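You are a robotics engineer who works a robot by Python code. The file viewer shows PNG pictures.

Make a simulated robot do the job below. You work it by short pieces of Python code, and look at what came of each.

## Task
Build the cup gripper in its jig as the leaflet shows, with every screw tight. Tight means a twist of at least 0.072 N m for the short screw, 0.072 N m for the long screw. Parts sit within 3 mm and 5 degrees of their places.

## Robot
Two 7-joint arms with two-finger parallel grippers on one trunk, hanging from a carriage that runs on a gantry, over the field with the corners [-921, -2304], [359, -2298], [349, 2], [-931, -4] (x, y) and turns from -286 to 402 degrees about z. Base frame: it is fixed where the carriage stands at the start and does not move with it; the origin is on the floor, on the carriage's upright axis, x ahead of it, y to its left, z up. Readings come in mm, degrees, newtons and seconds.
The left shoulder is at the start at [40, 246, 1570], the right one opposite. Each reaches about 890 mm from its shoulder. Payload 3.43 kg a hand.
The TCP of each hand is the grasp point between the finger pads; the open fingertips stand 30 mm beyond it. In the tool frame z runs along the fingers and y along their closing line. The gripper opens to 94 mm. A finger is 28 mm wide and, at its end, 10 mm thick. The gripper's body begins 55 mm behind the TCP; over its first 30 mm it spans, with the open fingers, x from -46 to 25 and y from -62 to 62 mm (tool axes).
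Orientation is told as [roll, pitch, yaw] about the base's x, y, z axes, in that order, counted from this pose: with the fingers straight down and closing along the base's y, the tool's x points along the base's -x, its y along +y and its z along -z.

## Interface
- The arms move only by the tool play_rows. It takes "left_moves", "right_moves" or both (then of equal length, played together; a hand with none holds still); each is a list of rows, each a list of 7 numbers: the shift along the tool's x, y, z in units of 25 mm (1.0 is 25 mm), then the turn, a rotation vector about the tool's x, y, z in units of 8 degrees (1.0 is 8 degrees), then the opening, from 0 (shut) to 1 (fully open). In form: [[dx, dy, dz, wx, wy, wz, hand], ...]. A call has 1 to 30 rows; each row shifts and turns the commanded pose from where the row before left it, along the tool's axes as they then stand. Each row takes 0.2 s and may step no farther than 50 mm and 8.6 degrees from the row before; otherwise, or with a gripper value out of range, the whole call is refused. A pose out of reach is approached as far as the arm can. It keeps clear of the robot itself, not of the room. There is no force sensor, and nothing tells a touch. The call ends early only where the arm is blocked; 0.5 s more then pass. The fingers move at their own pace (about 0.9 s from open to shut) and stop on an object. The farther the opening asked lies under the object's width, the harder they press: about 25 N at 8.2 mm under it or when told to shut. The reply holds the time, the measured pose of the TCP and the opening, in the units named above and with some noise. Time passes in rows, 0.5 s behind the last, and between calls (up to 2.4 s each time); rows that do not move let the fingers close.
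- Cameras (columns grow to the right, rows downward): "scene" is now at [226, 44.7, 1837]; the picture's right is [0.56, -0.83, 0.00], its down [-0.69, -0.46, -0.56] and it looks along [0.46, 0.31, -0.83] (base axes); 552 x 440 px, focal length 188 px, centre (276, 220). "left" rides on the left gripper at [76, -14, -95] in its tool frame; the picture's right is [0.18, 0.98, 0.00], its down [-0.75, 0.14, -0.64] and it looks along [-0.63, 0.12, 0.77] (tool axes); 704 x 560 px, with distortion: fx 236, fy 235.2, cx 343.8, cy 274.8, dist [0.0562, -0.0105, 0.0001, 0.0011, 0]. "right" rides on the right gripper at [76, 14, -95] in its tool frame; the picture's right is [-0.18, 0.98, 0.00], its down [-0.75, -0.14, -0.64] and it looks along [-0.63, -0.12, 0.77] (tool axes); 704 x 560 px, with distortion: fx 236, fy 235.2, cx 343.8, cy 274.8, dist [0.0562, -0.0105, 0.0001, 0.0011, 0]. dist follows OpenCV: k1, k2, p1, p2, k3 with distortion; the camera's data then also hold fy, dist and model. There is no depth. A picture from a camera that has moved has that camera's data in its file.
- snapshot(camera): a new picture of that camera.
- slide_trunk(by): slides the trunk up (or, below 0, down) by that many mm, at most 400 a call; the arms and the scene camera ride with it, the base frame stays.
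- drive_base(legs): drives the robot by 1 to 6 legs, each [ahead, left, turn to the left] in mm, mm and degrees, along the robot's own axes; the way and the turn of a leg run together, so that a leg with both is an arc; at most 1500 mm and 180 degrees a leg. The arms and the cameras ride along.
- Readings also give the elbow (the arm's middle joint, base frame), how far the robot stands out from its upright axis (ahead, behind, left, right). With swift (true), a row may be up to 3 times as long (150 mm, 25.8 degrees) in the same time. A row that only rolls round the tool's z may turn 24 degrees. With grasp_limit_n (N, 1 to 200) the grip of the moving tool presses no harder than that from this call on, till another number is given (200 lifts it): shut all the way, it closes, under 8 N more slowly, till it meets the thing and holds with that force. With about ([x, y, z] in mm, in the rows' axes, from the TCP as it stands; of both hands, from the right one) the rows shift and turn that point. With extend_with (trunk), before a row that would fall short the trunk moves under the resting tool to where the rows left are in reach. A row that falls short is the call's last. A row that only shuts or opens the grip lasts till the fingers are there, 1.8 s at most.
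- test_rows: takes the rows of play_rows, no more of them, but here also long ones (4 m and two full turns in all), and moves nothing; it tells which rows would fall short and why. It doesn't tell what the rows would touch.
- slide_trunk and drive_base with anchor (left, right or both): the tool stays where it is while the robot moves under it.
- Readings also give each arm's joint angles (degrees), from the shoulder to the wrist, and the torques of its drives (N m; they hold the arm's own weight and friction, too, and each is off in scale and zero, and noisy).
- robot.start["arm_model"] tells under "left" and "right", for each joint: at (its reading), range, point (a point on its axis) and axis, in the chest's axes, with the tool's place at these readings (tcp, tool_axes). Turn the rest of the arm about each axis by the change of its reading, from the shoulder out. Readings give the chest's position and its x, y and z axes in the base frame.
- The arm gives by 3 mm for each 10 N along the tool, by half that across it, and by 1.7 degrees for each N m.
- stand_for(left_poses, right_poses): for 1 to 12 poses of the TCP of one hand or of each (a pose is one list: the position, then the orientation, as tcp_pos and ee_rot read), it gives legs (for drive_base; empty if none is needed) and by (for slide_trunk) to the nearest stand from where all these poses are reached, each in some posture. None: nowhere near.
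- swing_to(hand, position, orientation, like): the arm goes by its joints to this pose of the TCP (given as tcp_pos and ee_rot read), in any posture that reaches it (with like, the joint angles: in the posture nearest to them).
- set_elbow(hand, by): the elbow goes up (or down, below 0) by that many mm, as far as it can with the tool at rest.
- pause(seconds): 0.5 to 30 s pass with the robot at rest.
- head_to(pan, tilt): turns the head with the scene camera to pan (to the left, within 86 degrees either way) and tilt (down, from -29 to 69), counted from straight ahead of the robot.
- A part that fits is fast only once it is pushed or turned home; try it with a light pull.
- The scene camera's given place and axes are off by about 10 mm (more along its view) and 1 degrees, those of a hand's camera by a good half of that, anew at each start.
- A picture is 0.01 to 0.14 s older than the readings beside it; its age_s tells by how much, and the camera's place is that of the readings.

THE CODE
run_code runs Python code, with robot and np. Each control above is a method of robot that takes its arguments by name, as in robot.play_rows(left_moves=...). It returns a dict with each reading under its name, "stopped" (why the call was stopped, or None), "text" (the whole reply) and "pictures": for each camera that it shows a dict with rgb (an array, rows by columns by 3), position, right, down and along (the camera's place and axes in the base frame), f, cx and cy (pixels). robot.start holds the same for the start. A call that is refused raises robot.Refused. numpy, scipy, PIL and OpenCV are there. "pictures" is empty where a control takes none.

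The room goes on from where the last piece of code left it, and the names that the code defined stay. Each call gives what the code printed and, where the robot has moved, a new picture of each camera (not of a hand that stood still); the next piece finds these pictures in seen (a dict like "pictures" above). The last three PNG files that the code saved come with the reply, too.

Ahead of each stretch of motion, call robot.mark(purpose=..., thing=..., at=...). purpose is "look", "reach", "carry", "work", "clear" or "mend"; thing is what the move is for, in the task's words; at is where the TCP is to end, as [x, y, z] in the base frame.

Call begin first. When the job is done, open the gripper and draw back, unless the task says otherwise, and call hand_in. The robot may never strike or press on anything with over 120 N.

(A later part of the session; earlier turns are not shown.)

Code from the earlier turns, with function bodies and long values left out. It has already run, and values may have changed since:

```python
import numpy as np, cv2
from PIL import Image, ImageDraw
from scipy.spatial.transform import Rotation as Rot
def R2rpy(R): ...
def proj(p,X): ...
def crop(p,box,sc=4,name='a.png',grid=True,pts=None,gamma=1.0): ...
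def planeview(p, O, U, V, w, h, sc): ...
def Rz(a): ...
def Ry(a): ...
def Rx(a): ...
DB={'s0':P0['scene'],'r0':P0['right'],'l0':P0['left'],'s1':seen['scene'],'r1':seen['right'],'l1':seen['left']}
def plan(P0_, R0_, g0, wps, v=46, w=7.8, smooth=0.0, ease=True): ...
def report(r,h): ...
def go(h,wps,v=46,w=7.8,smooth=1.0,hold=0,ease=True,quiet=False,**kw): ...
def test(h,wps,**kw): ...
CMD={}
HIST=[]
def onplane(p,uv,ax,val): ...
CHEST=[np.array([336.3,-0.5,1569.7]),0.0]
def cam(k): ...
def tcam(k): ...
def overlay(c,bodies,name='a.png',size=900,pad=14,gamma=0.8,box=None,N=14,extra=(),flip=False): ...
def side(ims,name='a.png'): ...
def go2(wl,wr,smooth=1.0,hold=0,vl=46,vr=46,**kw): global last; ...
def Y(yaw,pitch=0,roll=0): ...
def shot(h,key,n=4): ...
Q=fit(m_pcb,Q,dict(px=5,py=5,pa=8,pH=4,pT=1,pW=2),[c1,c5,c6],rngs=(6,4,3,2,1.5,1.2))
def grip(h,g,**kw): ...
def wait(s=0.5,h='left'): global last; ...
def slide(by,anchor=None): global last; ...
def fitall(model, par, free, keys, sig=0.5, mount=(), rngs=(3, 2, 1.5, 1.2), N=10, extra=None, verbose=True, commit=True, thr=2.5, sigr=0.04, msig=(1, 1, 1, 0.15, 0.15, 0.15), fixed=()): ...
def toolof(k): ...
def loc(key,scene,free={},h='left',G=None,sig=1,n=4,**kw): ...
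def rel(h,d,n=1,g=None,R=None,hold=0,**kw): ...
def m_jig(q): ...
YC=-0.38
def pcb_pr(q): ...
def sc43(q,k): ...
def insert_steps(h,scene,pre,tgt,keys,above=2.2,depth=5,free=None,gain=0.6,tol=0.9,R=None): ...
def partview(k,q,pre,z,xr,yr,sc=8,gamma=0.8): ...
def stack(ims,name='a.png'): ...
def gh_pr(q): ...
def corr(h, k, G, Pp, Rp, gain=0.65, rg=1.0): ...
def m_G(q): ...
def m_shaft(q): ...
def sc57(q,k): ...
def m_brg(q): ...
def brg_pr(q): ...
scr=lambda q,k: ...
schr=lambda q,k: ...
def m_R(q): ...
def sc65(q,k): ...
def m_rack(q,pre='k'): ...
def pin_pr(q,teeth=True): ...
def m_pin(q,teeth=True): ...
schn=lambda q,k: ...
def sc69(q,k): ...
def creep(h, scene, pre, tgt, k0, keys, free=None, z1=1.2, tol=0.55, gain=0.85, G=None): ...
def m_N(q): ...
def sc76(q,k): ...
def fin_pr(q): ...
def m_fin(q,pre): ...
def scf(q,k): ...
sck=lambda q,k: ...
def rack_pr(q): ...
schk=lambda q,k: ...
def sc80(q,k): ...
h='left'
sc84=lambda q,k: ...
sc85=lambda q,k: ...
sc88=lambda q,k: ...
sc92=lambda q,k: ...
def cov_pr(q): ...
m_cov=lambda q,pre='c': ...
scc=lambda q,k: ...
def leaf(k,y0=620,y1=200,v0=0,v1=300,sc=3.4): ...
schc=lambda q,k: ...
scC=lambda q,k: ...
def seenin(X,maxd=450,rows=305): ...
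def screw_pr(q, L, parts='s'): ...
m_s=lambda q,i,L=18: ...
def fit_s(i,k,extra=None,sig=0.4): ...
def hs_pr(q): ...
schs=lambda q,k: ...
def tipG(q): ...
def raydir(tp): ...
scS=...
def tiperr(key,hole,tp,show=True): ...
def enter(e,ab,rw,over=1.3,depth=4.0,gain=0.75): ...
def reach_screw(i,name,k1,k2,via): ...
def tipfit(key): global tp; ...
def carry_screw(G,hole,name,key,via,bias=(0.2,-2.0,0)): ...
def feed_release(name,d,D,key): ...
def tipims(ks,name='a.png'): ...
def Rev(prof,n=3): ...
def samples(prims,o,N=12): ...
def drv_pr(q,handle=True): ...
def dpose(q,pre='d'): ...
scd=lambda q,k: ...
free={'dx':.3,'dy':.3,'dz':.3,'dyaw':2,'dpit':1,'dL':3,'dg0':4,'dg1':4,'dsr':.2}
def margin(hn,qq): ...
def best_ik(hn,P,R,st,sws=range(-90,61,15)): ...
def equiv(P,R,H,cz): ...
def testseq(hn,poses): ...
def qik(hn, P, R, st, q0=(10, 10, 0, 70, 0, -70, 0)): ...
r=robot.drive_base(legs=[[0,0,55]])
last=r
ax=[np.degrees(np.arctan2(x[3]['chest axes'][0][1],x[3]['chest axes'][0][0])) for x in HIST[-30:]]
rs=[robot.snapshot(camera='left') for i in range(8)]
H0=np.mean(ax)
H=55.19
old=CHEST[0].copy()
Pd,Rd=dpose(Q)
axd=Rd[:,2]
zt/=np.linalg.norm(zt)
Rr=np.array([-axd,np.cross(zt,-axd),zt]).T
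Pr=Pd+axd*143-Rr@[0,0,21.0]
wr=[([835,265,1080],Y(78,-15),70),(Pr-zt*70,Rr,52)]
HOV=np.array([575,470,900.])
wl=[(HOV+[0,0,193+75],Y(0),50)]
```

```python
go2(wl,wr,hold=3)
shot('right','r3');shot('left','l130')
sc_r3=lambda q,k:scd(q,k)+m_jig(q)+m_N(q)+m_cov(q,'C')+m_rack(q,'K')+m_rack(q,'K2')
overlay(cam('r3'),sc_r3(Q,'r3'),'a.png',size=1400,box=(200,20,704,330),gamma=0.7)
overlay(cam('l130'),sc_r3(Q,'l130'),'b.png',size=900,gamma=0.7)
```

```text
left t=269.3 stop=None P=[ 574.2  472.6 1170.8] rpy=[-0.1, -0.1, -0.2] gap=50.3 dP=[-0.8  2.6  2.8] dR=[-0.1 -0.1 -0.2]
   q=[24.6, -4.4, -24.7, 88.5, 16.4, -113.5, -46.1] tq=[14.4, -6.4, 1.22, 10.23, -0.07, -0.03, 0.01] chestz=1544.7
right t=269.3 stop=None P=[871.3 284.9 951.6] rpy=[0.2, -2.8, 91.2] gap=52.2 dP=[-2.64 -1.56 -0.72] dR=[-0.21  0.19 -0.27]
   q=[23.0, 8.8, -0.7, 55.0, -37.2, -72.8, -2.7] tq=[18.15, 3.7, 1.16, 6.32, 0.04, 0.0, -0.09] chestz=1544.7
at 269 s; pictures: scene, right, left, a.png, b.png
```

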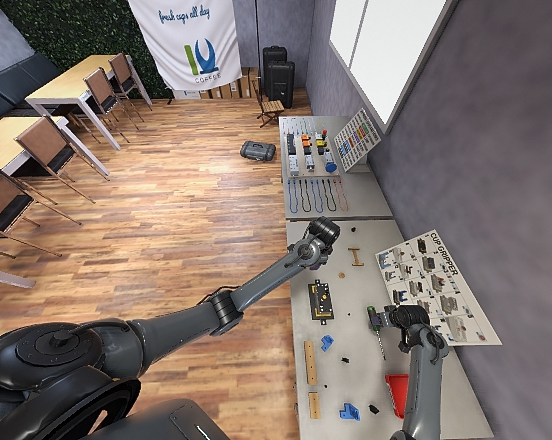

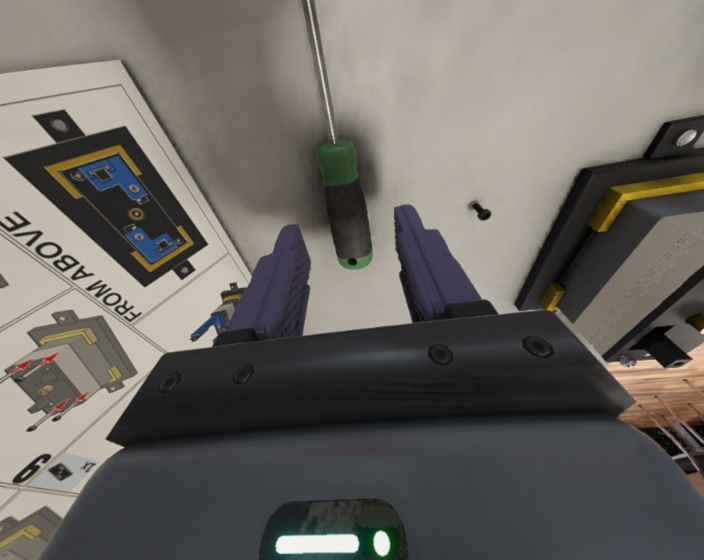

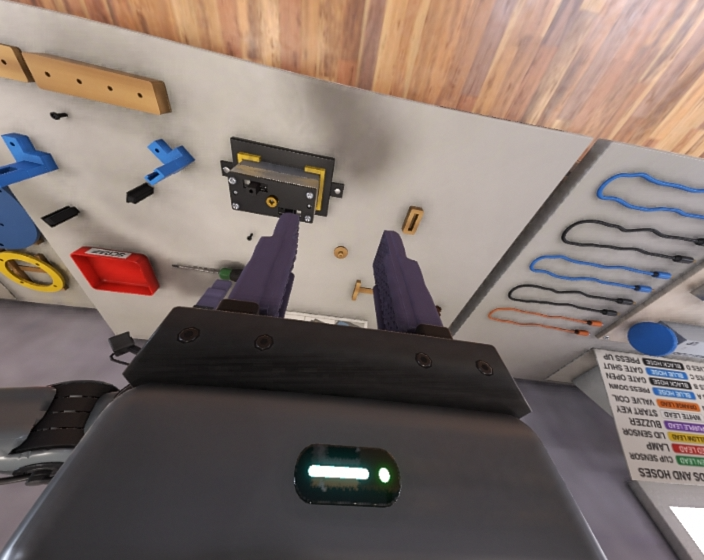

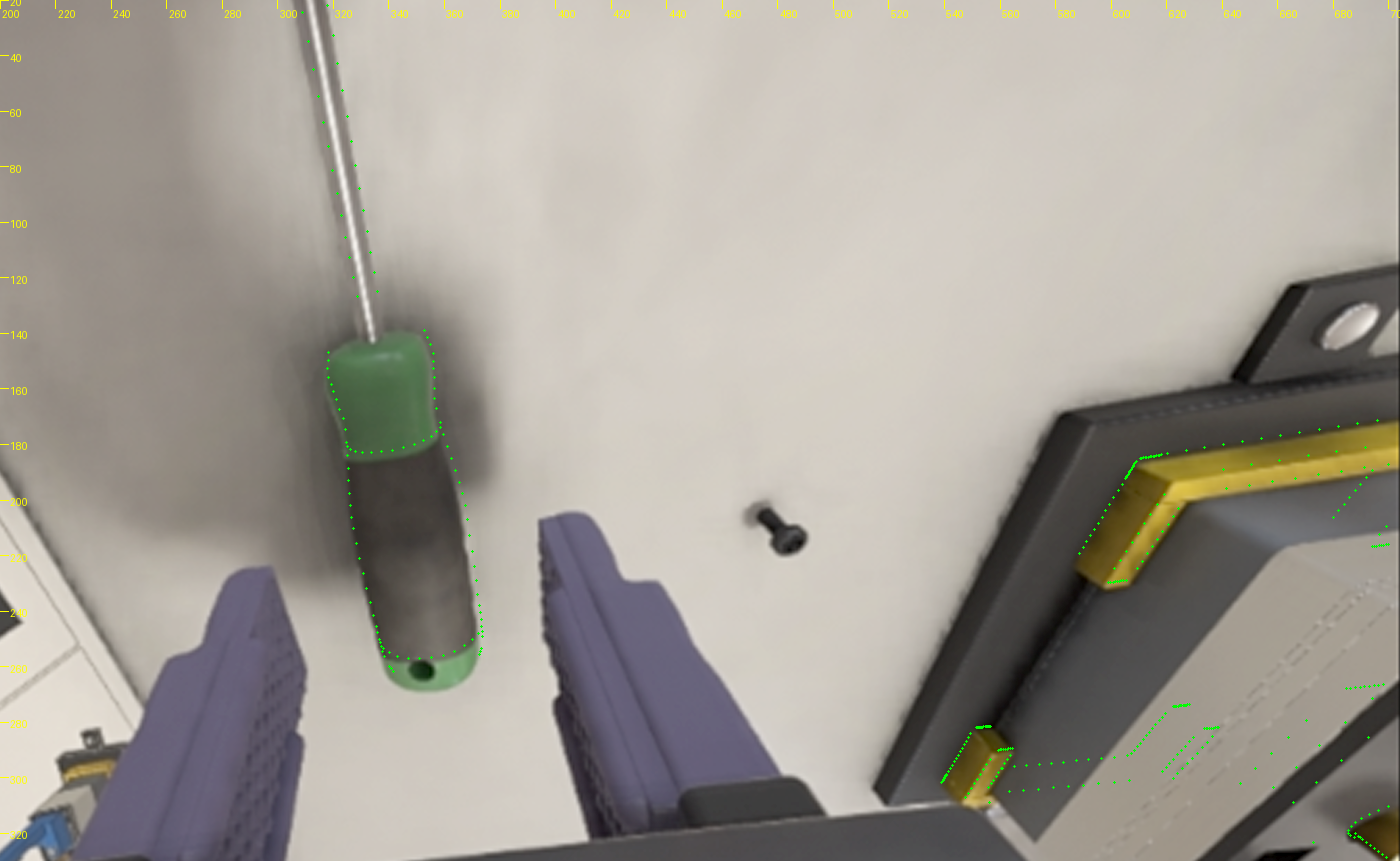

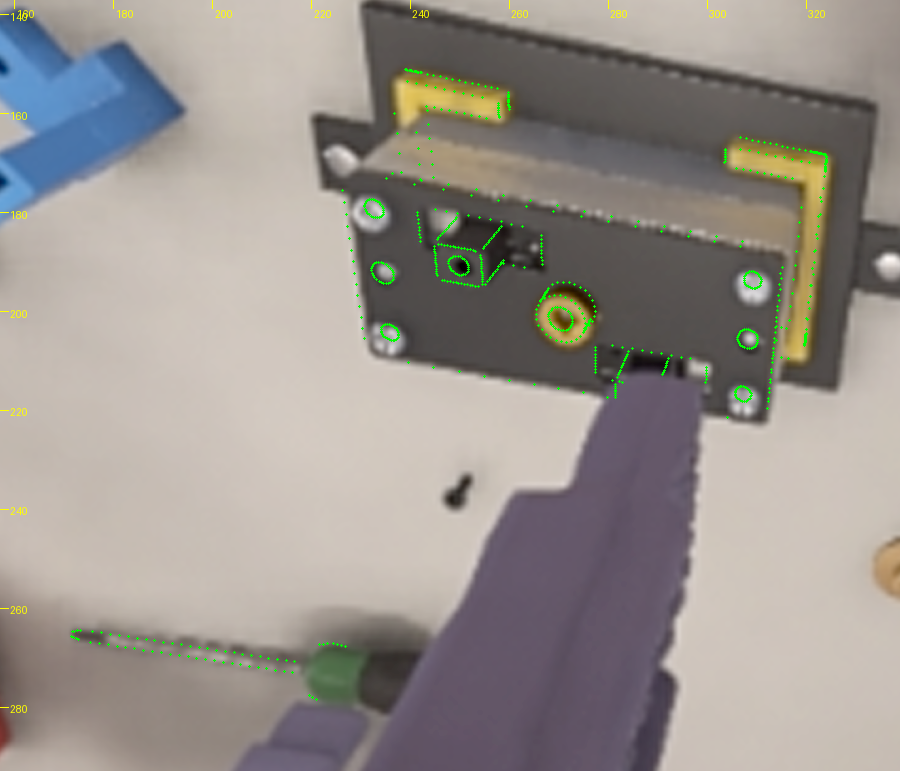

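```python
DB['r3']['sig']=1.2
sc_=lambda q,k:scd(q,k)+(m_jig(q) if k=='r3' else [])
q=fitall(sc_,Q,{k_:(1.0 if k_ in('dx','dy','dz') else v) for k_,v in free.items()},['l30','l77','l79','l103','l116','l129','r3'],commit=False,rngs=(3,2,1.5,1.2),sig=0.4)
Q.update({k_:q[k_] for k_ in free})
q=fitall(sc_,Q,{},['r3'])
Pd,Rd=dpose(Q);axd=Rd[:,2];Pt,Rt=toolof('r3');print('s143 in tool',Rt.T@(Pd+axd*143-Pt),Rt.T@axd,'cmd-tool',CMD['right'][0]-Pt)
overlay(cam('r3'),scd(Q,'r3'),'a.png',size=900,box=(260,0,420,280),gamma=0.7)
c=tcam('r3');print(proj(c,[[14,-26.1,32],[14,26.1,32],[-14,-26.1,32]]))
```

```text
dx=877.06(0.21) dy=150.55(0.26) dz=855.31(0.25) dyaw=1.34(0.04) dpit=2.76(0.06) dL=202.30(0.42) dg0=123.96(0.24) dg1=185.27(0.25) dsr=2.42(0.03) dr0=11.91(0.16) dr1=13.23(0.10) dr2=12.52(0.09) dr3=11.81(0.08) dr4=13.53(0.09) dr5=15.58(0.08) dr6=16.46(0.07) dr7=16.59(0.08) dr8=16.72(0.08) dr9=16.73(0.08) dr10=16.46(0.10) dr11=14.87(0.20)
   l30 [ 0.66  0.1   0.22  0.   -0.01 -0.  ] n 125 med 0.26
   l77 [ 0.27 -0.07 -0.05  0.01 -0.   -0.02] n 89 med 0.15
   l79 [-0.09 -0.03 -0.25  0.03  0.01 -0.06] n 126 med 0.18
   l103 [ 0.12  0.22  0.14 -0.   -0.01  0.02] n 97 med 0.29
   l116 [-0.08  0.12 -0.21  0.    0.01  0.  ] n 144 med 0.16
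   l129 [-0.15 -0.03  0.16 -0.01 -0.    0.  ] n 142 med 0.30
   r3 [-0.68 -0.63 -0.89  0.01  0.    0.06] n 230 med 0.19

   r3 [-0.68 -0.63 -0.89  0.01  0.    0.06] n 230 med 0.20
s143 in tool [-4.2  -2.53 88.47] [-1.  0. -0.] cmd-tool [2.34 1.5  1.93]
[[299.58 221.29]
 [392.49 205.17]
 [312.74 260.41]]
at 269 s; pictures: a.png
```

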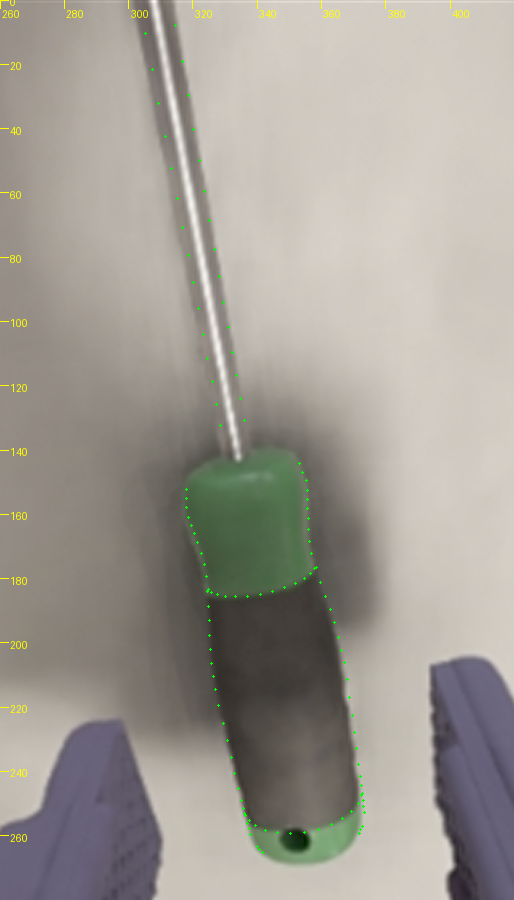

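```python
hr='right'
d=Rt@(Rt.T@(Pd+axd*142-Pt)-[0,0,21.0])
go(hr,[(CMD[hr][0]+d*[0.85,0.85,1]+[0,0,-0.5],None,46,26)],hold=2)
shot(hr,'r4');DB['r4']['sig']=1.2
sc_=lambda q,k:scd(q,k)+m_jig(q)
q=fitall(sc_,Q,{},['r4'],rngs=(4,3,2,1.5,1.2))
Pt,Rt=toolof('r4');print('s143 in tool',Rt.T@(Pd+axd*143-Pt),Rt.T@axd,'cmd-tool',CMD['right'][0]-Pt,Pt)
overlay(cam('r4'),sc_(Q,'r4'),'a.png',size=1200,box=(240,0,704,330),gamma=0.7)
```

```text
right t=271.2 stop=None P=[874.5 289.5 884.2] rpy=[-0.1, -2.7, 91.5] gap=46.0 dP=[-1.33 -2.4  -0.36] dR=[-0.3  -0.11  0.02]
   q=[31.9, 8.4, -9.3, 30.3, -24.8, -56.3, -11.1] tq=[19.55, 3.16, 1.16, 5.42, 0.0, -0.01, -0.11] chestz=1544.7

   r4 [-0.88 -0.96 -0.53 -0.01  0.01  0.06] n 93 med 0.31
s143 in tool [-2.62  0.09 21.66] [-1. -0. -0.] cmd-tool [1.92 2.17 0.84] [873.91 289.73 883.72]
at 271 s; pictures: scene, right, a.png
```

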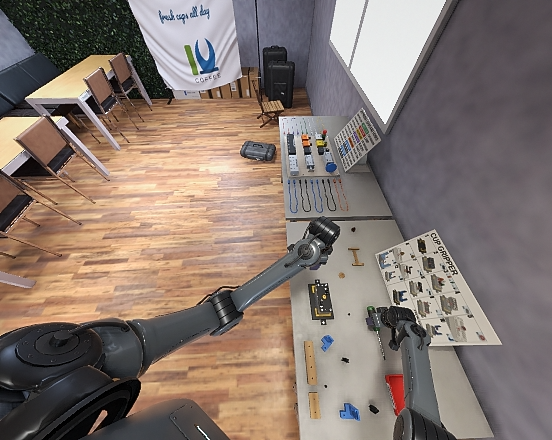

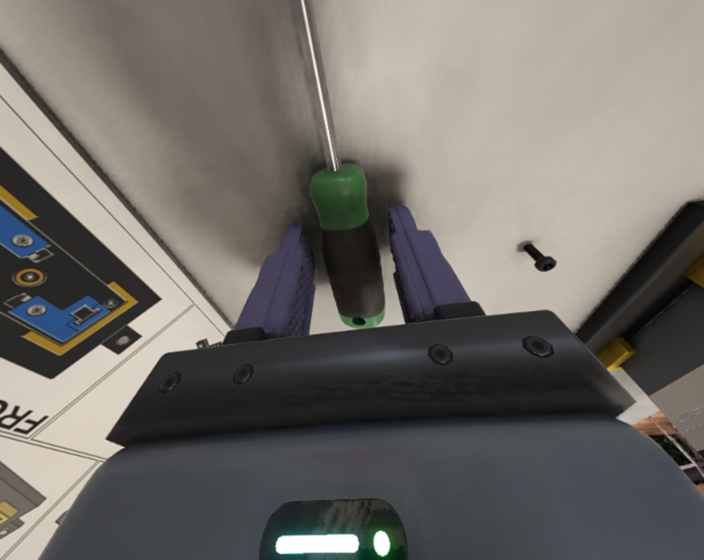

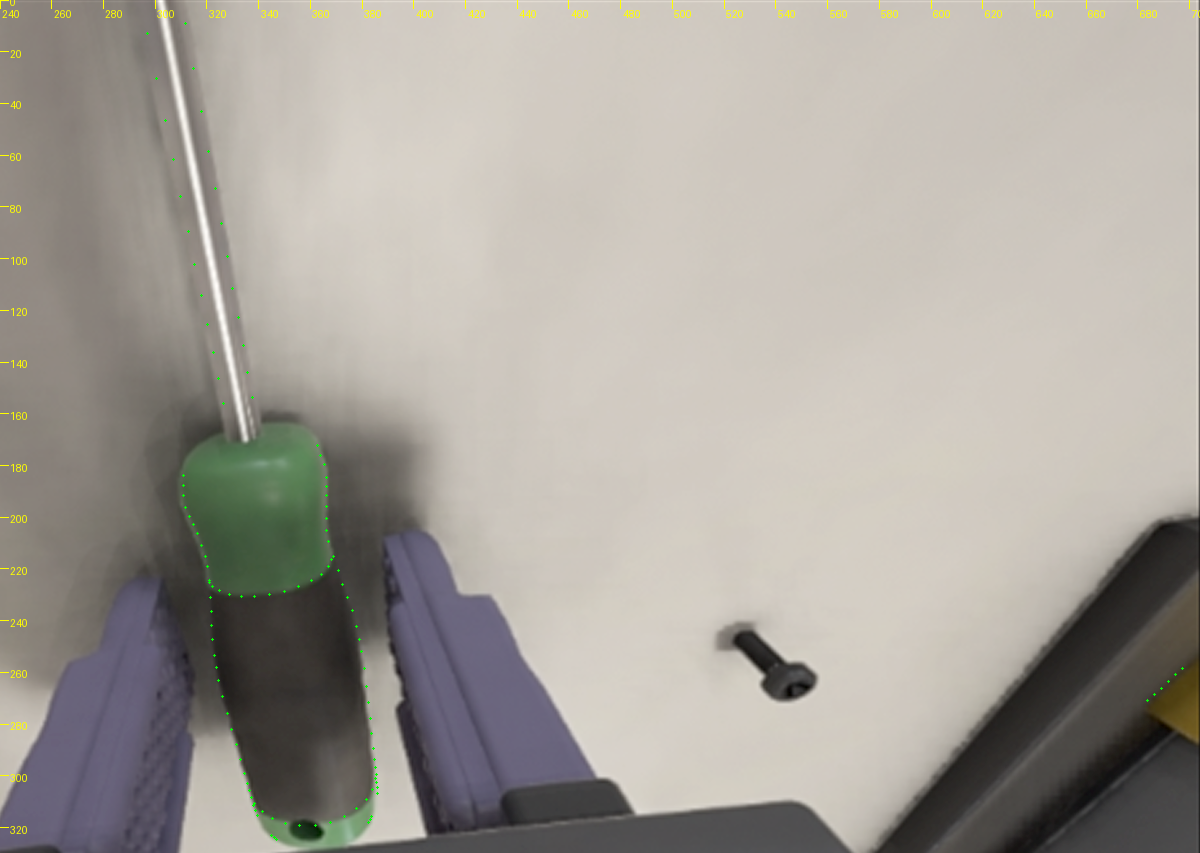

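```python
DRV_PICK=(CMD[hr][0].copy(),CMD[hr][1].copy(),toolof('r4'))
Pt,Rt=toolof('r4');Gd=(Rt.T@(Pd-Pt),Rt.T@Rd)
grip(hr,0,quiet=True);wait(0.5,hr)
robot.mark(purpose='carry',thing='screwdriver',at=[575,449,1043])
go(hr,[(CMD[hr][0]+[0,0,15],None,0,12),(CMD[hr][0]+[-10,0,60],None,0,30)],hold=2)
shot(hr,'r5')
# held driver, parametrised at s=140 in the tool frame
def hd_body(q,pre,s0=140.):
    R=Rot.from_euler('xyz',[q[pre+'rx'],q[pre+'ry'],q[pre+'rz']],degrees=True).as_matrix()@HDR[pre]
    P=np.array([q[pre+'x'],q[pre+'y'],q[pre+'z']])-R[:,2]*s0;return P,R
HDR={'dR':Ry(-90),'dL':Rx(180)}
def held_drv(q,pre,tool=None):
    P,R=hd_body(q,pre);Pt,Rt=tool or q['_tool'];return (drv_pr(q),Pt+Rt@P,Rt@R)
p140=Gd[0]+Gd[1][:,2]*140
Q.update(dRx=p140[0],dRy=p140[1],dRz=p140[2],dRrx=0.,dRry=0.,dRrz=0.)
q=fitall(lambda q,k:[held_drv(q,'dR')],Q,dict(dRx=1,dRy=1,dRz=1,dRry=3,dRrz=2),['r5'],rngs=(4,3,2,1.5,1.2));q['_tool']=toolof('r5')
overlay(cam('r5'),[held_drv(q,'dR')],'a.png',size=900,box=(240,0,440,335),gamma=0.7)
```

```text
right t=272.9 stop=None P=[874.5 289.6 884.2] rpy=[-0.1, -2.7, 91.5] gap=33.0 dP=[-1.33 -2.3  -0.36] dR=[-0.3  -0.11  0.02]
   q=[31.9, 8.3, -9.3, 30.3, -24.8, -56.3, -11.1] tq=[19.1, 3.06, 1.11, 5.48, -0.01, 0.0, -0.1] chestz=1544.7
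right t=274.2 stop=None P=[864.9 291.1 944.8] rpy=[0.0, -2.8, 91.5] gap=33.0 dP=[-0.93 -0.8   0.24] dR=[-0.2  -0.01  0.02]
   q=[23.7, 8.7, -3.0, 53.2, -35.8, -71.1, -2.3] tq=[18.76, 2.9, 1.48, 6.28, 0.08, 0.08, -0.14] chestz=1544.7
dRx=0.53(0.22) dRy=-0.51(0.05) dRz=21.51(0.28) dRry=-0.76(0.27) dRrz=-0.15(0.05)
   r5 [ 0.  0.  0. -0.  0.  0.] n 99 med 0.32
at 274 s; pictures: scene, right, a.png
```

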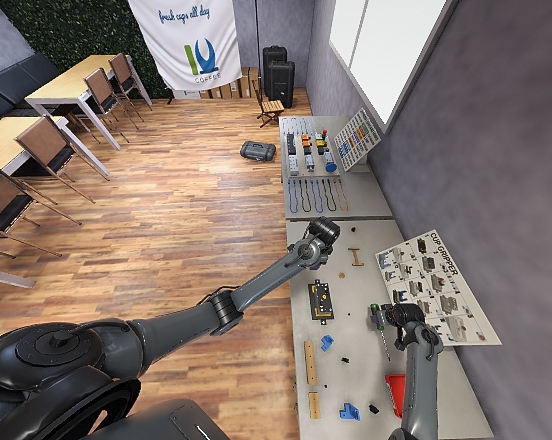

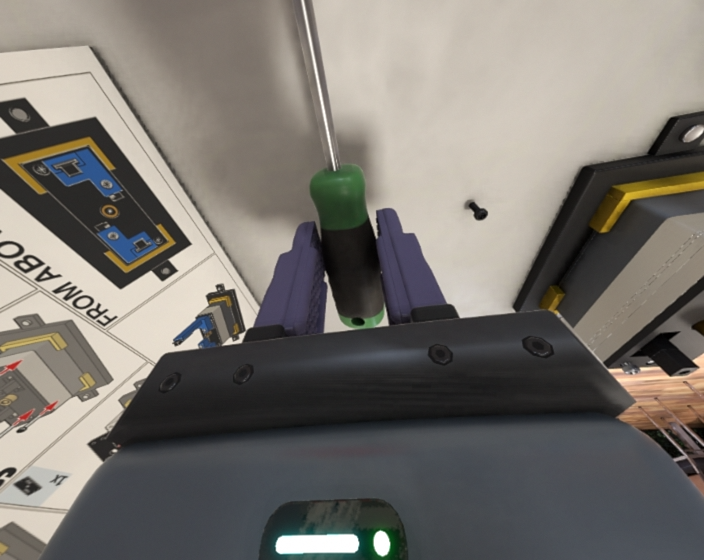

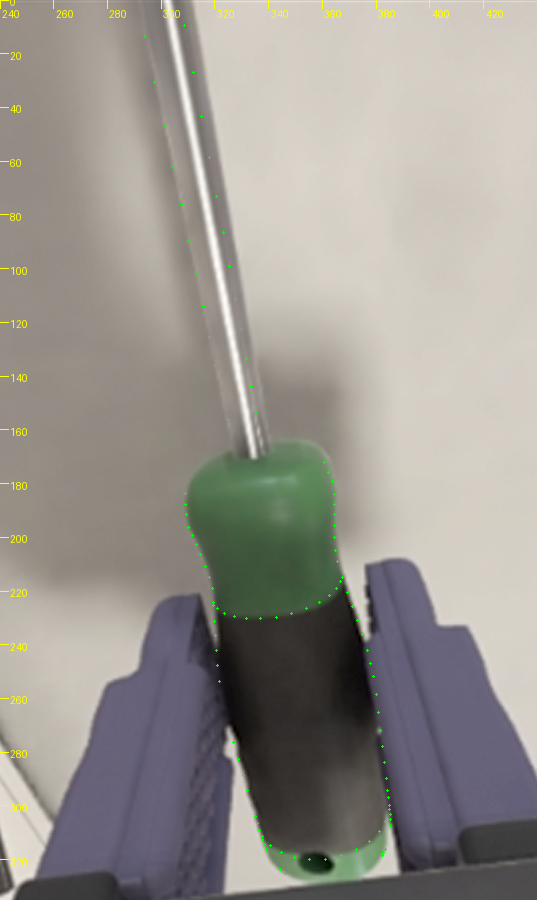

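```python
Q.update({k_:q[k_] for k_ in q if k_.startswith('dR')})
Pl_,Rl_=hd_body(Q,'dR')
Rh=Y(90,-90)
# make the driver exactly vertical
a=Rh@Rl_[:,2];Rh=Rot.align_vectors([[0,0,1]],[a])[0].as_matrix()@Rh
Ph=HOV-Rh@Pl_;print(Ph,R2rpy(Rh))
wr=[([770,285,1065],Y(90,-35),0),([630,275,1095],Y(90,-70),0),([577,335,1058],Rh,0),(Ph,Rh,0,35)]
test(hr,wr)
for P,R,g in plan(*CMD[hr],wr,smooth=1.0): print(P.round(),'tip',(P+R@Pl_).round(),'cam',(P+R@[100,14,-95]).round())
```

```text
[ 574.49  448.5  1040.82] [ 11.1  -89.22  78.9 ]
16 rows: every row is in reach
[855. 291. 959.] tip [859. 154. 919.] cam [ 843.  180. 1041.]
[832. 289. 987.] tip [836. 159. 930.] cam [ 820.  169. 1054.]
[ 810.  288. 1015.] tip [812. 166. 941.] cam [ 797.  160. 1066.]
[ 788.  286. 1042.] tip [789. 175. 953.] cam [ 774.  153. 1077.]
[ 762.  284. 1062.] tip [763. 185. 960.] cam [ 748.  148. 1079.]
[ 734.  282. 1073.] tip [735. 198. 958.] cam [ 720.  145. 1072.]
[ 704.  280. 1079.] tip [705. 211. 955.] cam [ 690.  144. 1060.]
[ 674.  278. 1085.] tip [675. 226. 953.] cam [ 660.  145. 1049.]
[ 645.  279. 1090.] tip [646. 244. 952.] cam [ 631.  151. 1036.]
[ 620.  289. 1086.] tip [621. 272. 944.] cam [ 606.  170. 1016.]
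[ 599.  310. 1073.] tip [600. 312. 931.] cam [585. 201. 989.]
[ 584.  336. 1061.] tip [584. 356. 920.] cam [569. 239. 964.]
[ 577.  366. 1053.] tip [577. 387. 913.] cam [562. 270. 955.]
[ 576.  399. 1048.] tip [576. 420. 908.] cam [561. 303. 950.]
[ 575.  432. 1043.] tip [575. 453. 903.] cam [561. 336. 945.]
[ 574.  449. 1041.] tip [575. 470. 900.] cam [560. 352. 942.]
at 274 s; pictures: scene
```

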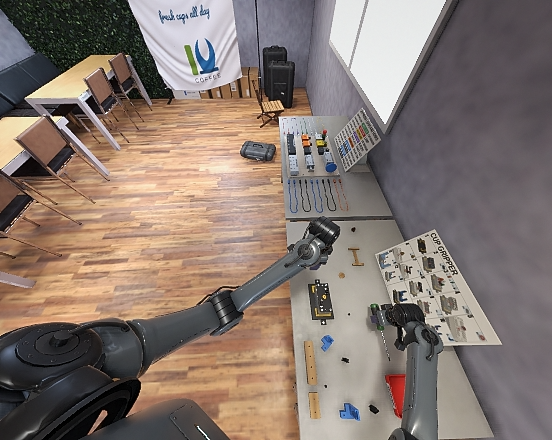

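```python
wr=[([770,285,1075],Y(90,-35),0),([622,272,1108],Y(90,-70),0),([573,330,1066],Rh,0),(Ph+[1,1.5,0],Rh,0,30)]
r=test(hr,wr);assert 'every row' in r['text']
go(hr,wr,hold=3)
shot(hr,'r6');shot(h,'l131')
q=fitall(lambda q,k:[held_drv(q,'dR')],Q,dict(dRx=.3,dRy=.3,dRz=.3,dRry=3,dRrz=2),['r6'],rngs=(4,3,2,1.5,1.2));q['_tool']=toolof('r6')
b=held_drv(q,'dR');print('tip',b[1],'axis',b[2][:,2])
q2=loc('l131',scS,{},rngs=(4,3,2,1.5))
side([overlay(cam('r6'),[b],None,size=800,box=(240,0,440,335),gamma=0.7),overlay(cam('l131'),[b],None,size=800,box=(250,120,440,310),gamma=0.7)],'a.png')
```

```text
17 rows: every row is in reach
right t=278.3 stop=None P=[ 577.7  451.9 1040.5] rpy=[9.1, -88.6, 80.4] gap=33.0 dP=[ 2.21  1.9  -0.32] dR=[-0.62  0.07 -0.5 ]
   q=[-1.1, -10.5, -13.5, 64.1, -21.3, 18.0, -18.3] tq=[9.6, -9.49, -1.6, 7.16, -0.67, 0.86, -0.12] chestz=1545.0
dRx=0.48(0.17) dRy=-0.59(0.05) dRz=21.62(0.20) dRry=-1.41(0.26) dRrz=-0.49(0.06)
   r6 [ 0.  0. -0. -0. -0. -0.] n 90 med 0.36
tip [579.18 474.72 898.92] axis [-0.01 -0.    1.  ]

   l131 [ 0.9  -1.2   0.76 -0.01 -0.03 -0.01] n 335 med 0.53
tool [ 574.17  470.91 1171.61] cmd-tool [ 0.83 -0.91 -3.61] rot [0.02 0.1  0.18]
at 278 s; pictures: scene, right, a.png
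```

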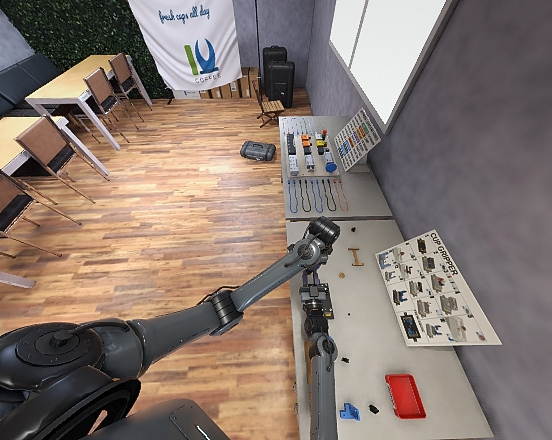

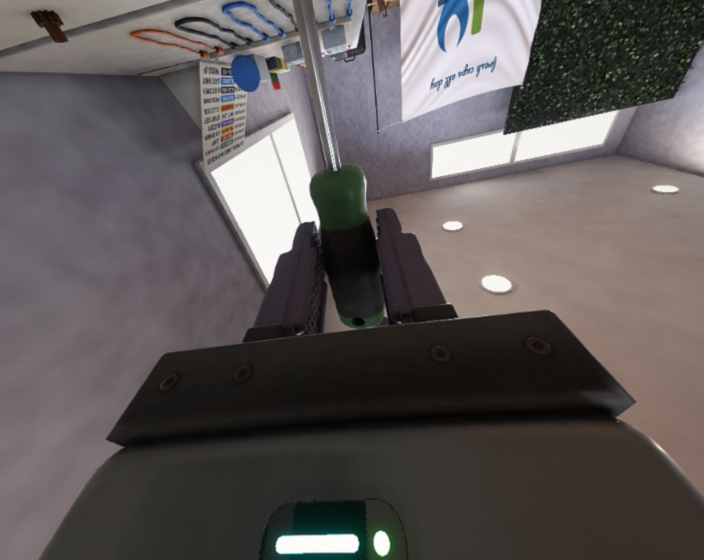

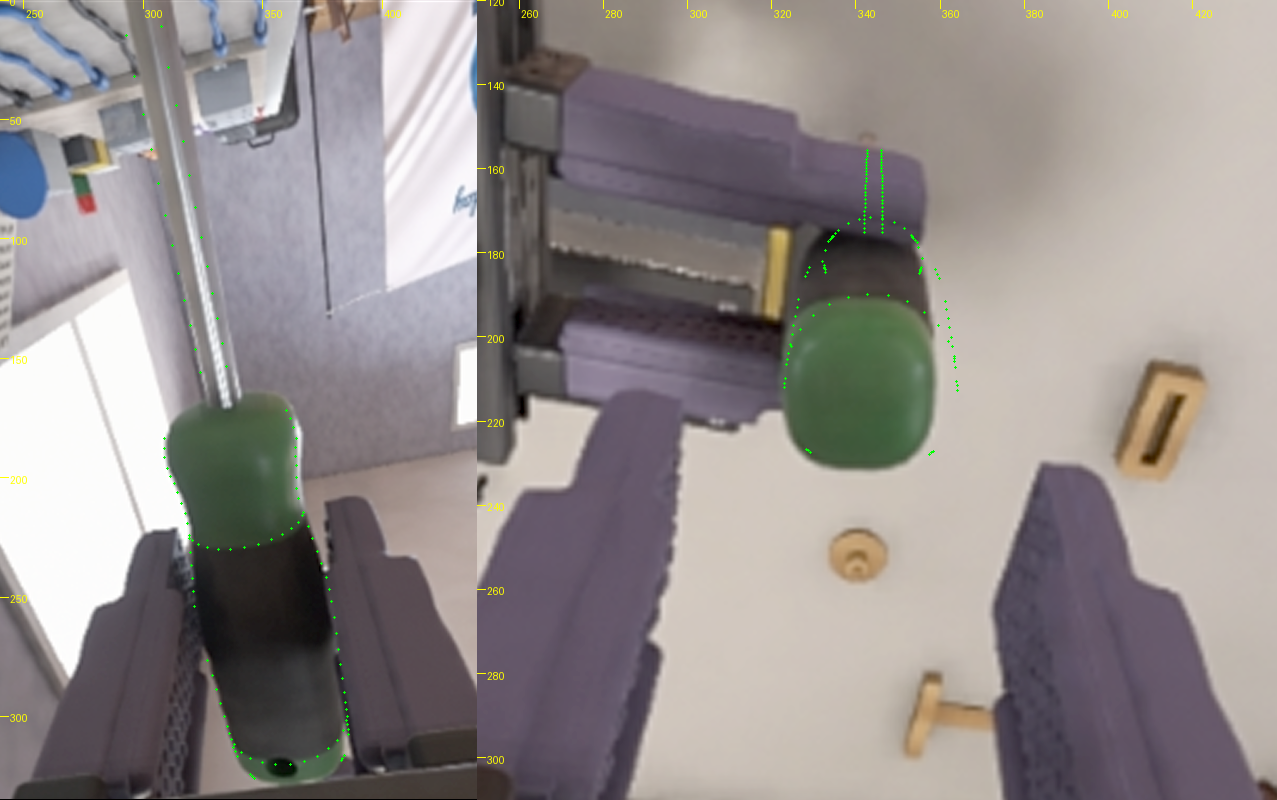

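```python
DB['l131'].pop('tool',None);Pt,Rt=toolof('l131');print(Pt)
P0_,R0_=b[1],b[2];c=tcam('l131')
def L(s,dx=0): return Rt.T@(P0_+R0_[:,2]*s+[dx,0,0]-Pt)
for s,dx in((-2,0),(0,0),(185.3,-16.7),(190,0),(197,15.3)): print(s,L(s,dx),proj(c,L(s,dx)))
side([crop(DB['l131'],(332,144,354,166),30,None),crop(DB['l131'],(315,180,367,238),12,None)],'a.png')
```

```text
[ 573.26  472.11 1170.84]
-2 [ -5.6    2.7  273.93] [[343.44 154.56]]
0 [ -5.59   2.7  271.93] [[343.44 154.92]]
185.3 [11.86  2.18 86.61] [[345.71 191.62]]
190 [-4.82  2.22 81.93] [[341.85 213.93]]
197 [-20.09   2.24  74.95] [[338.5  234.47]]
at 278 s; pictures: a.png
```

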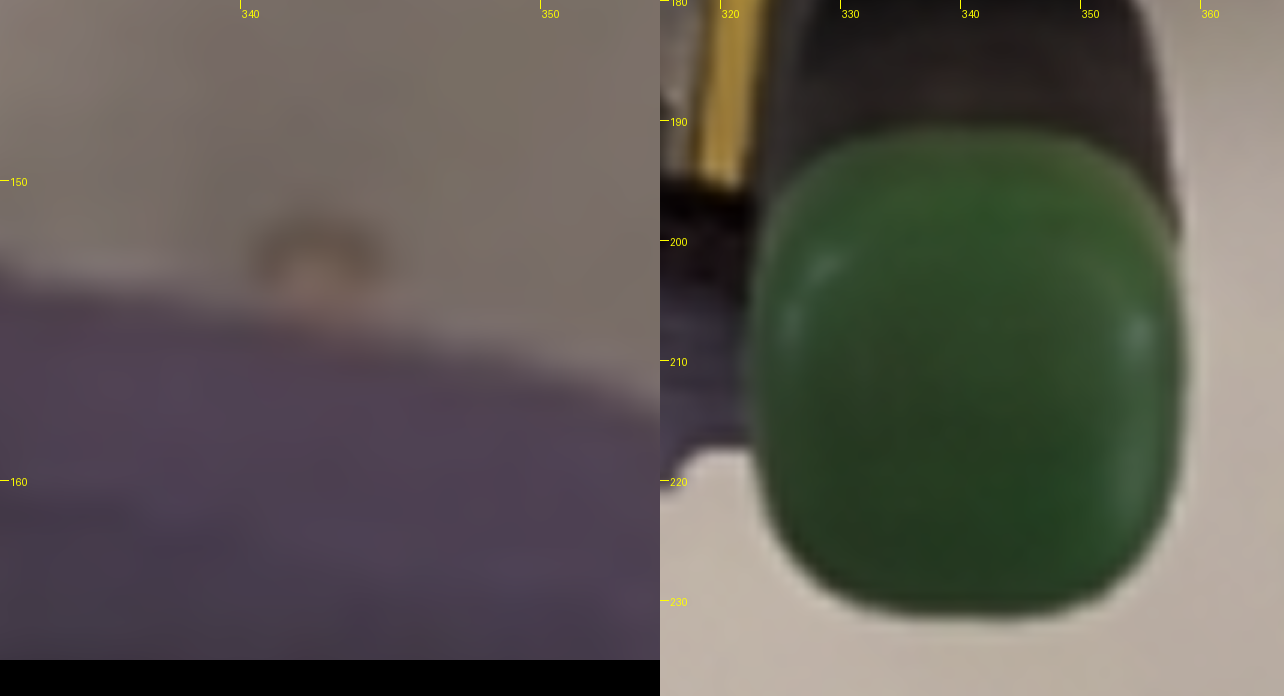

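```python
ims=[]
for z in(86.6,76):
    a=planeview(c,[20,-25,z],[0,1,0],[-1,0,0],50,50,14);a=(255*(a/255.)**0.6).astype(np.uint8);im=Image.fromarray(a);d=ImageDraw.Draw(im)
    for t in range(-20,25,5):
        d.line([((t+25)*14,0),((t+25)*14,8)],fill=(255,255,0));d.text(((t+25)*14+2,8),str(t),fill=(255,255,0))
    for t in range(-25,21,5):
        d.line([(0,(20-t)*14),(8,(20-t)*14)],fill=(255,255,0));d.text((10,(20-t)*14-4),str(t),fill=(255,255,0))
    ims.append(im)
side(ims,'a.png')
print(onplane(c,np.array([342.7,152.8]),2,273.9))
```

```text
[ -3.59   1.25 273.9 ]
at 278 s; pictures: a.png
```

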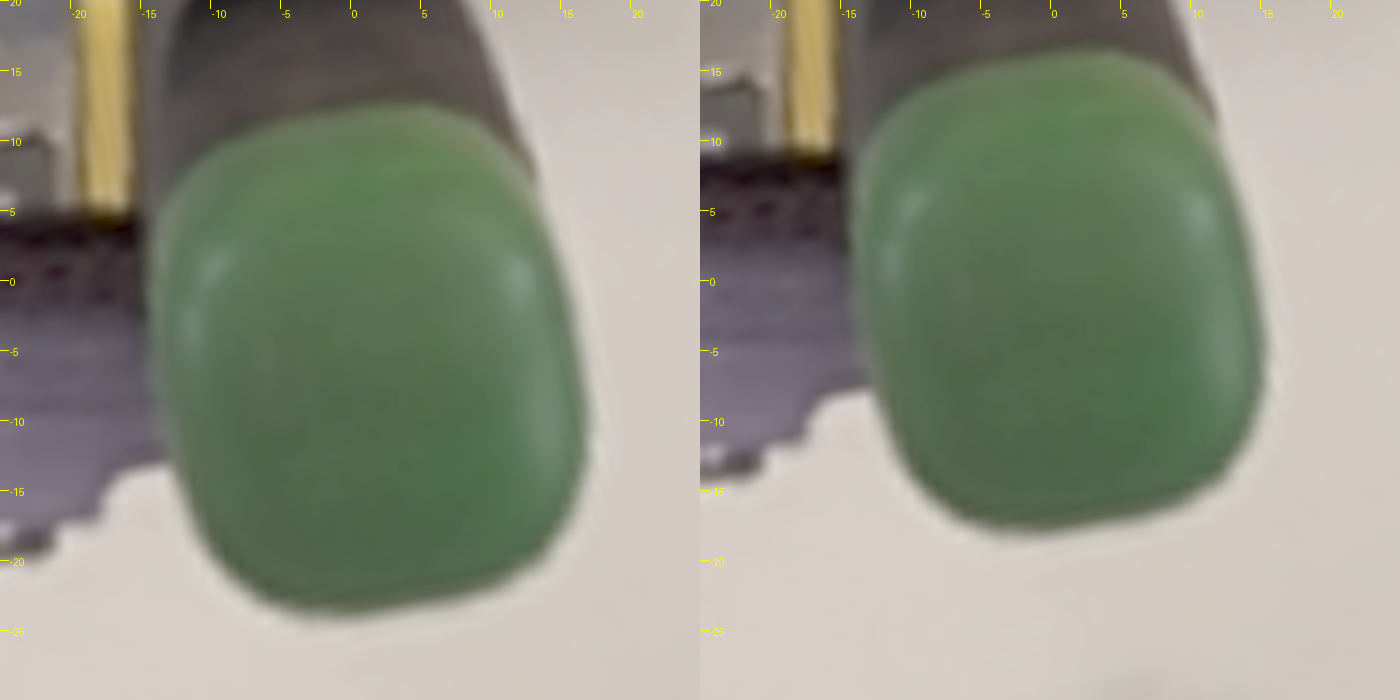

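```python
AX=Pt+Rt@np.array([-3.7,1.0,81.9]);print('axis at s190',AX)
Rl=Y(12)
Pl=AX-Rl@np.array([0,YC,4.2]);print(Pl)
robot.mark(purpose='reach',thing='screwdriver',at=[float(x) for x in Pl])
wl=[(Pl+[1.3,-1.6,35],Rl,46),(Pl+[1.3,-1.6,-1.0],Rl,44,20)]
r=test(h,wl);assert 'every row' in r['text']
go(h,wl,hold=3)
shot(h,'l132');shot(hr,'r7')
Pt,Rt=toolof('l132');print('cmd-tool',CMD[h][0]-Pt,'axis in tool',Rt.T@(AX-Pt))
c=tcam('l132')
def rect_end(c,zs,name='a.png',sc=12):
    ims=[]
    for z in zs:
        a=planeview(c,[25,-25,z],[0,1,0],[-1,0,0],50,50,sc);a=(255*(a/255.)**0.6).astype(np.uint8);im=Image.fromarray(a);d=ImageDraw.Draw(im)
        for t in range(-20,25,5):
            d.line([((t+25)*sc,0),((t+25)*sc,8)],fill=(255,255,0));d.text(((t+25)*sc+2,8),str(t),fill=(255,255,0))
            d.line([(0,(25-t)*sc),(8,(25-t)*sc)],fill=(255,255,0));d.text((10,(25-t)*sc-4),str(t),fill=(255,255,0))
        ims.append(im)
    side(ims,name)
z190=(Rt.T@(AX-Pt))[2]
rect_end(c,[z190+4.7,z190-6])
crop(DB['l132'],(300,150,390,230),9,'b.png',gamma=0.6,pts=proj(c,[[0,YC,z190+192]]))
```

```text
axis at s190 [ 577.06  473.08 1088.95]
[ 576.98  473.45 1093.15]
5 rows: every row is in reach
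left t=280.0 stop=None P=[ 578.2  473.6 1093.7] rpy=[-0.3, -0.1, 11.8] gap=45.4 dP=[-0.08  1.75  1.55] dR=[-0.27 -0.16 -0.2 ]
   q=[23.1, -5.6, -26.2, 77.5, 27.9, -102.1, -44.5] tq=[14.4, -6.76, 0.83, 10.72, -0.04, -0.08, 0.04] chestz=1544.9
cmd-tool [ 0.72 -2.13 -1.91] axis in tool [ 0.68 -0.75  5.12]
at 280 s; pictures: scene, left, a.png, b.png
```

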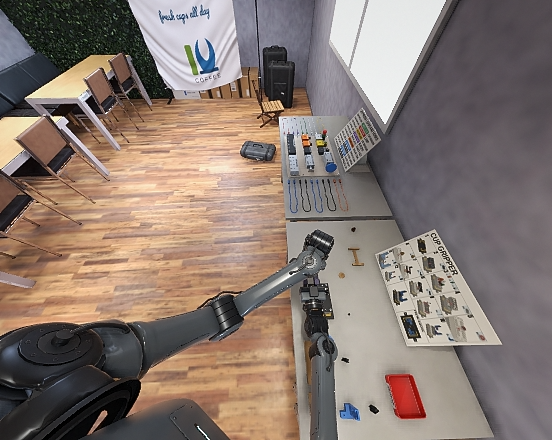

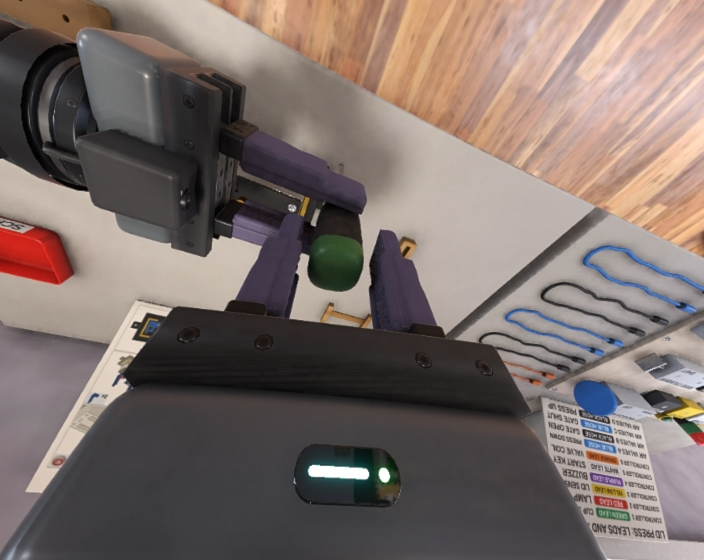

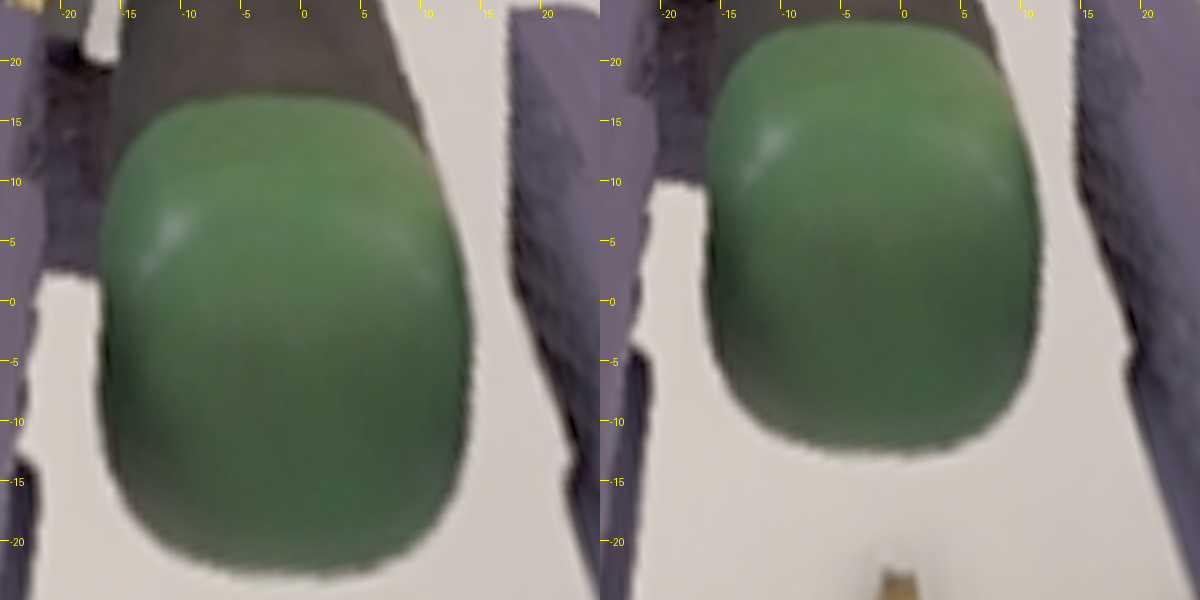

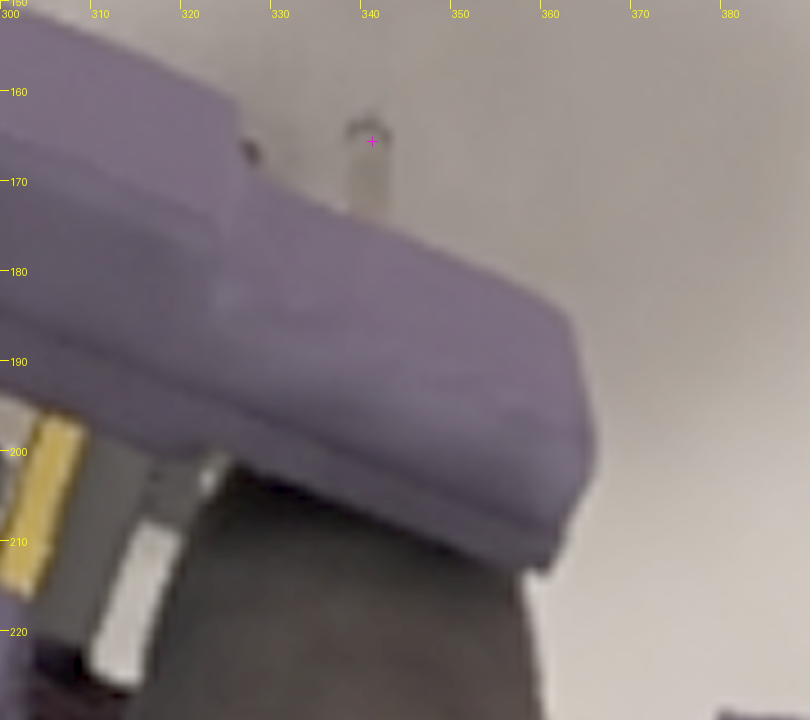

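```python
rel(h,Rt@np.array([1.1,-0.8,0.5]),1,g=40,quiet=True)
grip(h,0,quiet=True);wait(0.5,h)
shot(h,'l133')
HAND_R=(CMD[hr][0].copy(),CMD[hr][1].copy());HAND_L=(CMD[h][0].copy(),CMD[h][1].copy())
robot.mark(purpose='clear',thing='screwdriver',at=[578,400,1040])
assert 27<last['left_finger_gap']<34
grip(hr,50,quiet=True)
go(hr,[(CMD[hr][0]+[0,-50,0],None,50,25)],hold=2)
shot(h,'l134');shot(hr,'r8');report(last,h)
c=tcam('l134')
side([crop(DB[k],(300,150,380,300),6,None,gamma=0.6,pts=proj(c,[[0,YC,196.6]])) for k in('l133','l134')],'a.png')
```

```text
left t=281.9 stop=None P=[ 578.3  473.8 1093.7] rpy=[-0.4, 0.1, 11.8] gap=29.0 dP=[0.93 2.96 2.05] dR=[-0.41  0.02 -0.2 ]
   q=[22.9, -5.5, -26.2, 77.7, 27.9, -102.2, -44.4] tq=[14.98, -6.37, 1.21, 10.35, 0.02, 0.31, 0.04] chestz=1544.9
right t=283.9 stop=None P=[ 575.1  401.3 1041.1] rpy=[8.3, -88.8, 81.4] gap=49.5 dP=[-0.39  1.3   0.28] dR=[-0.43  0.02 -0.3 ]
   q=[-9.5, -7.4, -13.2, 74.1, -23.0, 17.0, -17.5] tq=[7.45, -7.72, -1.79, 6.5, -0.52, 0.81, -0.13] chestz=1544.9
left t=283.9 stop=None P=[ 578.2  474.2 1093.4] rpy=[-0.3, 0.0, 11.9] gap=29.0 dP=[0.83 3.36 1.75] dR=[-0.29 -0.06 -0.1 ]
   q=[22.9, -5.5, -26.3, 77.7, 27.9, -102.1, -44.4] tq=[14.87, -7.15, 0.84, 10.8, -0.04, -0.03, 0.04] chestz=1544.9
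at 284 s; pictures: scene, right, left, a.png
```

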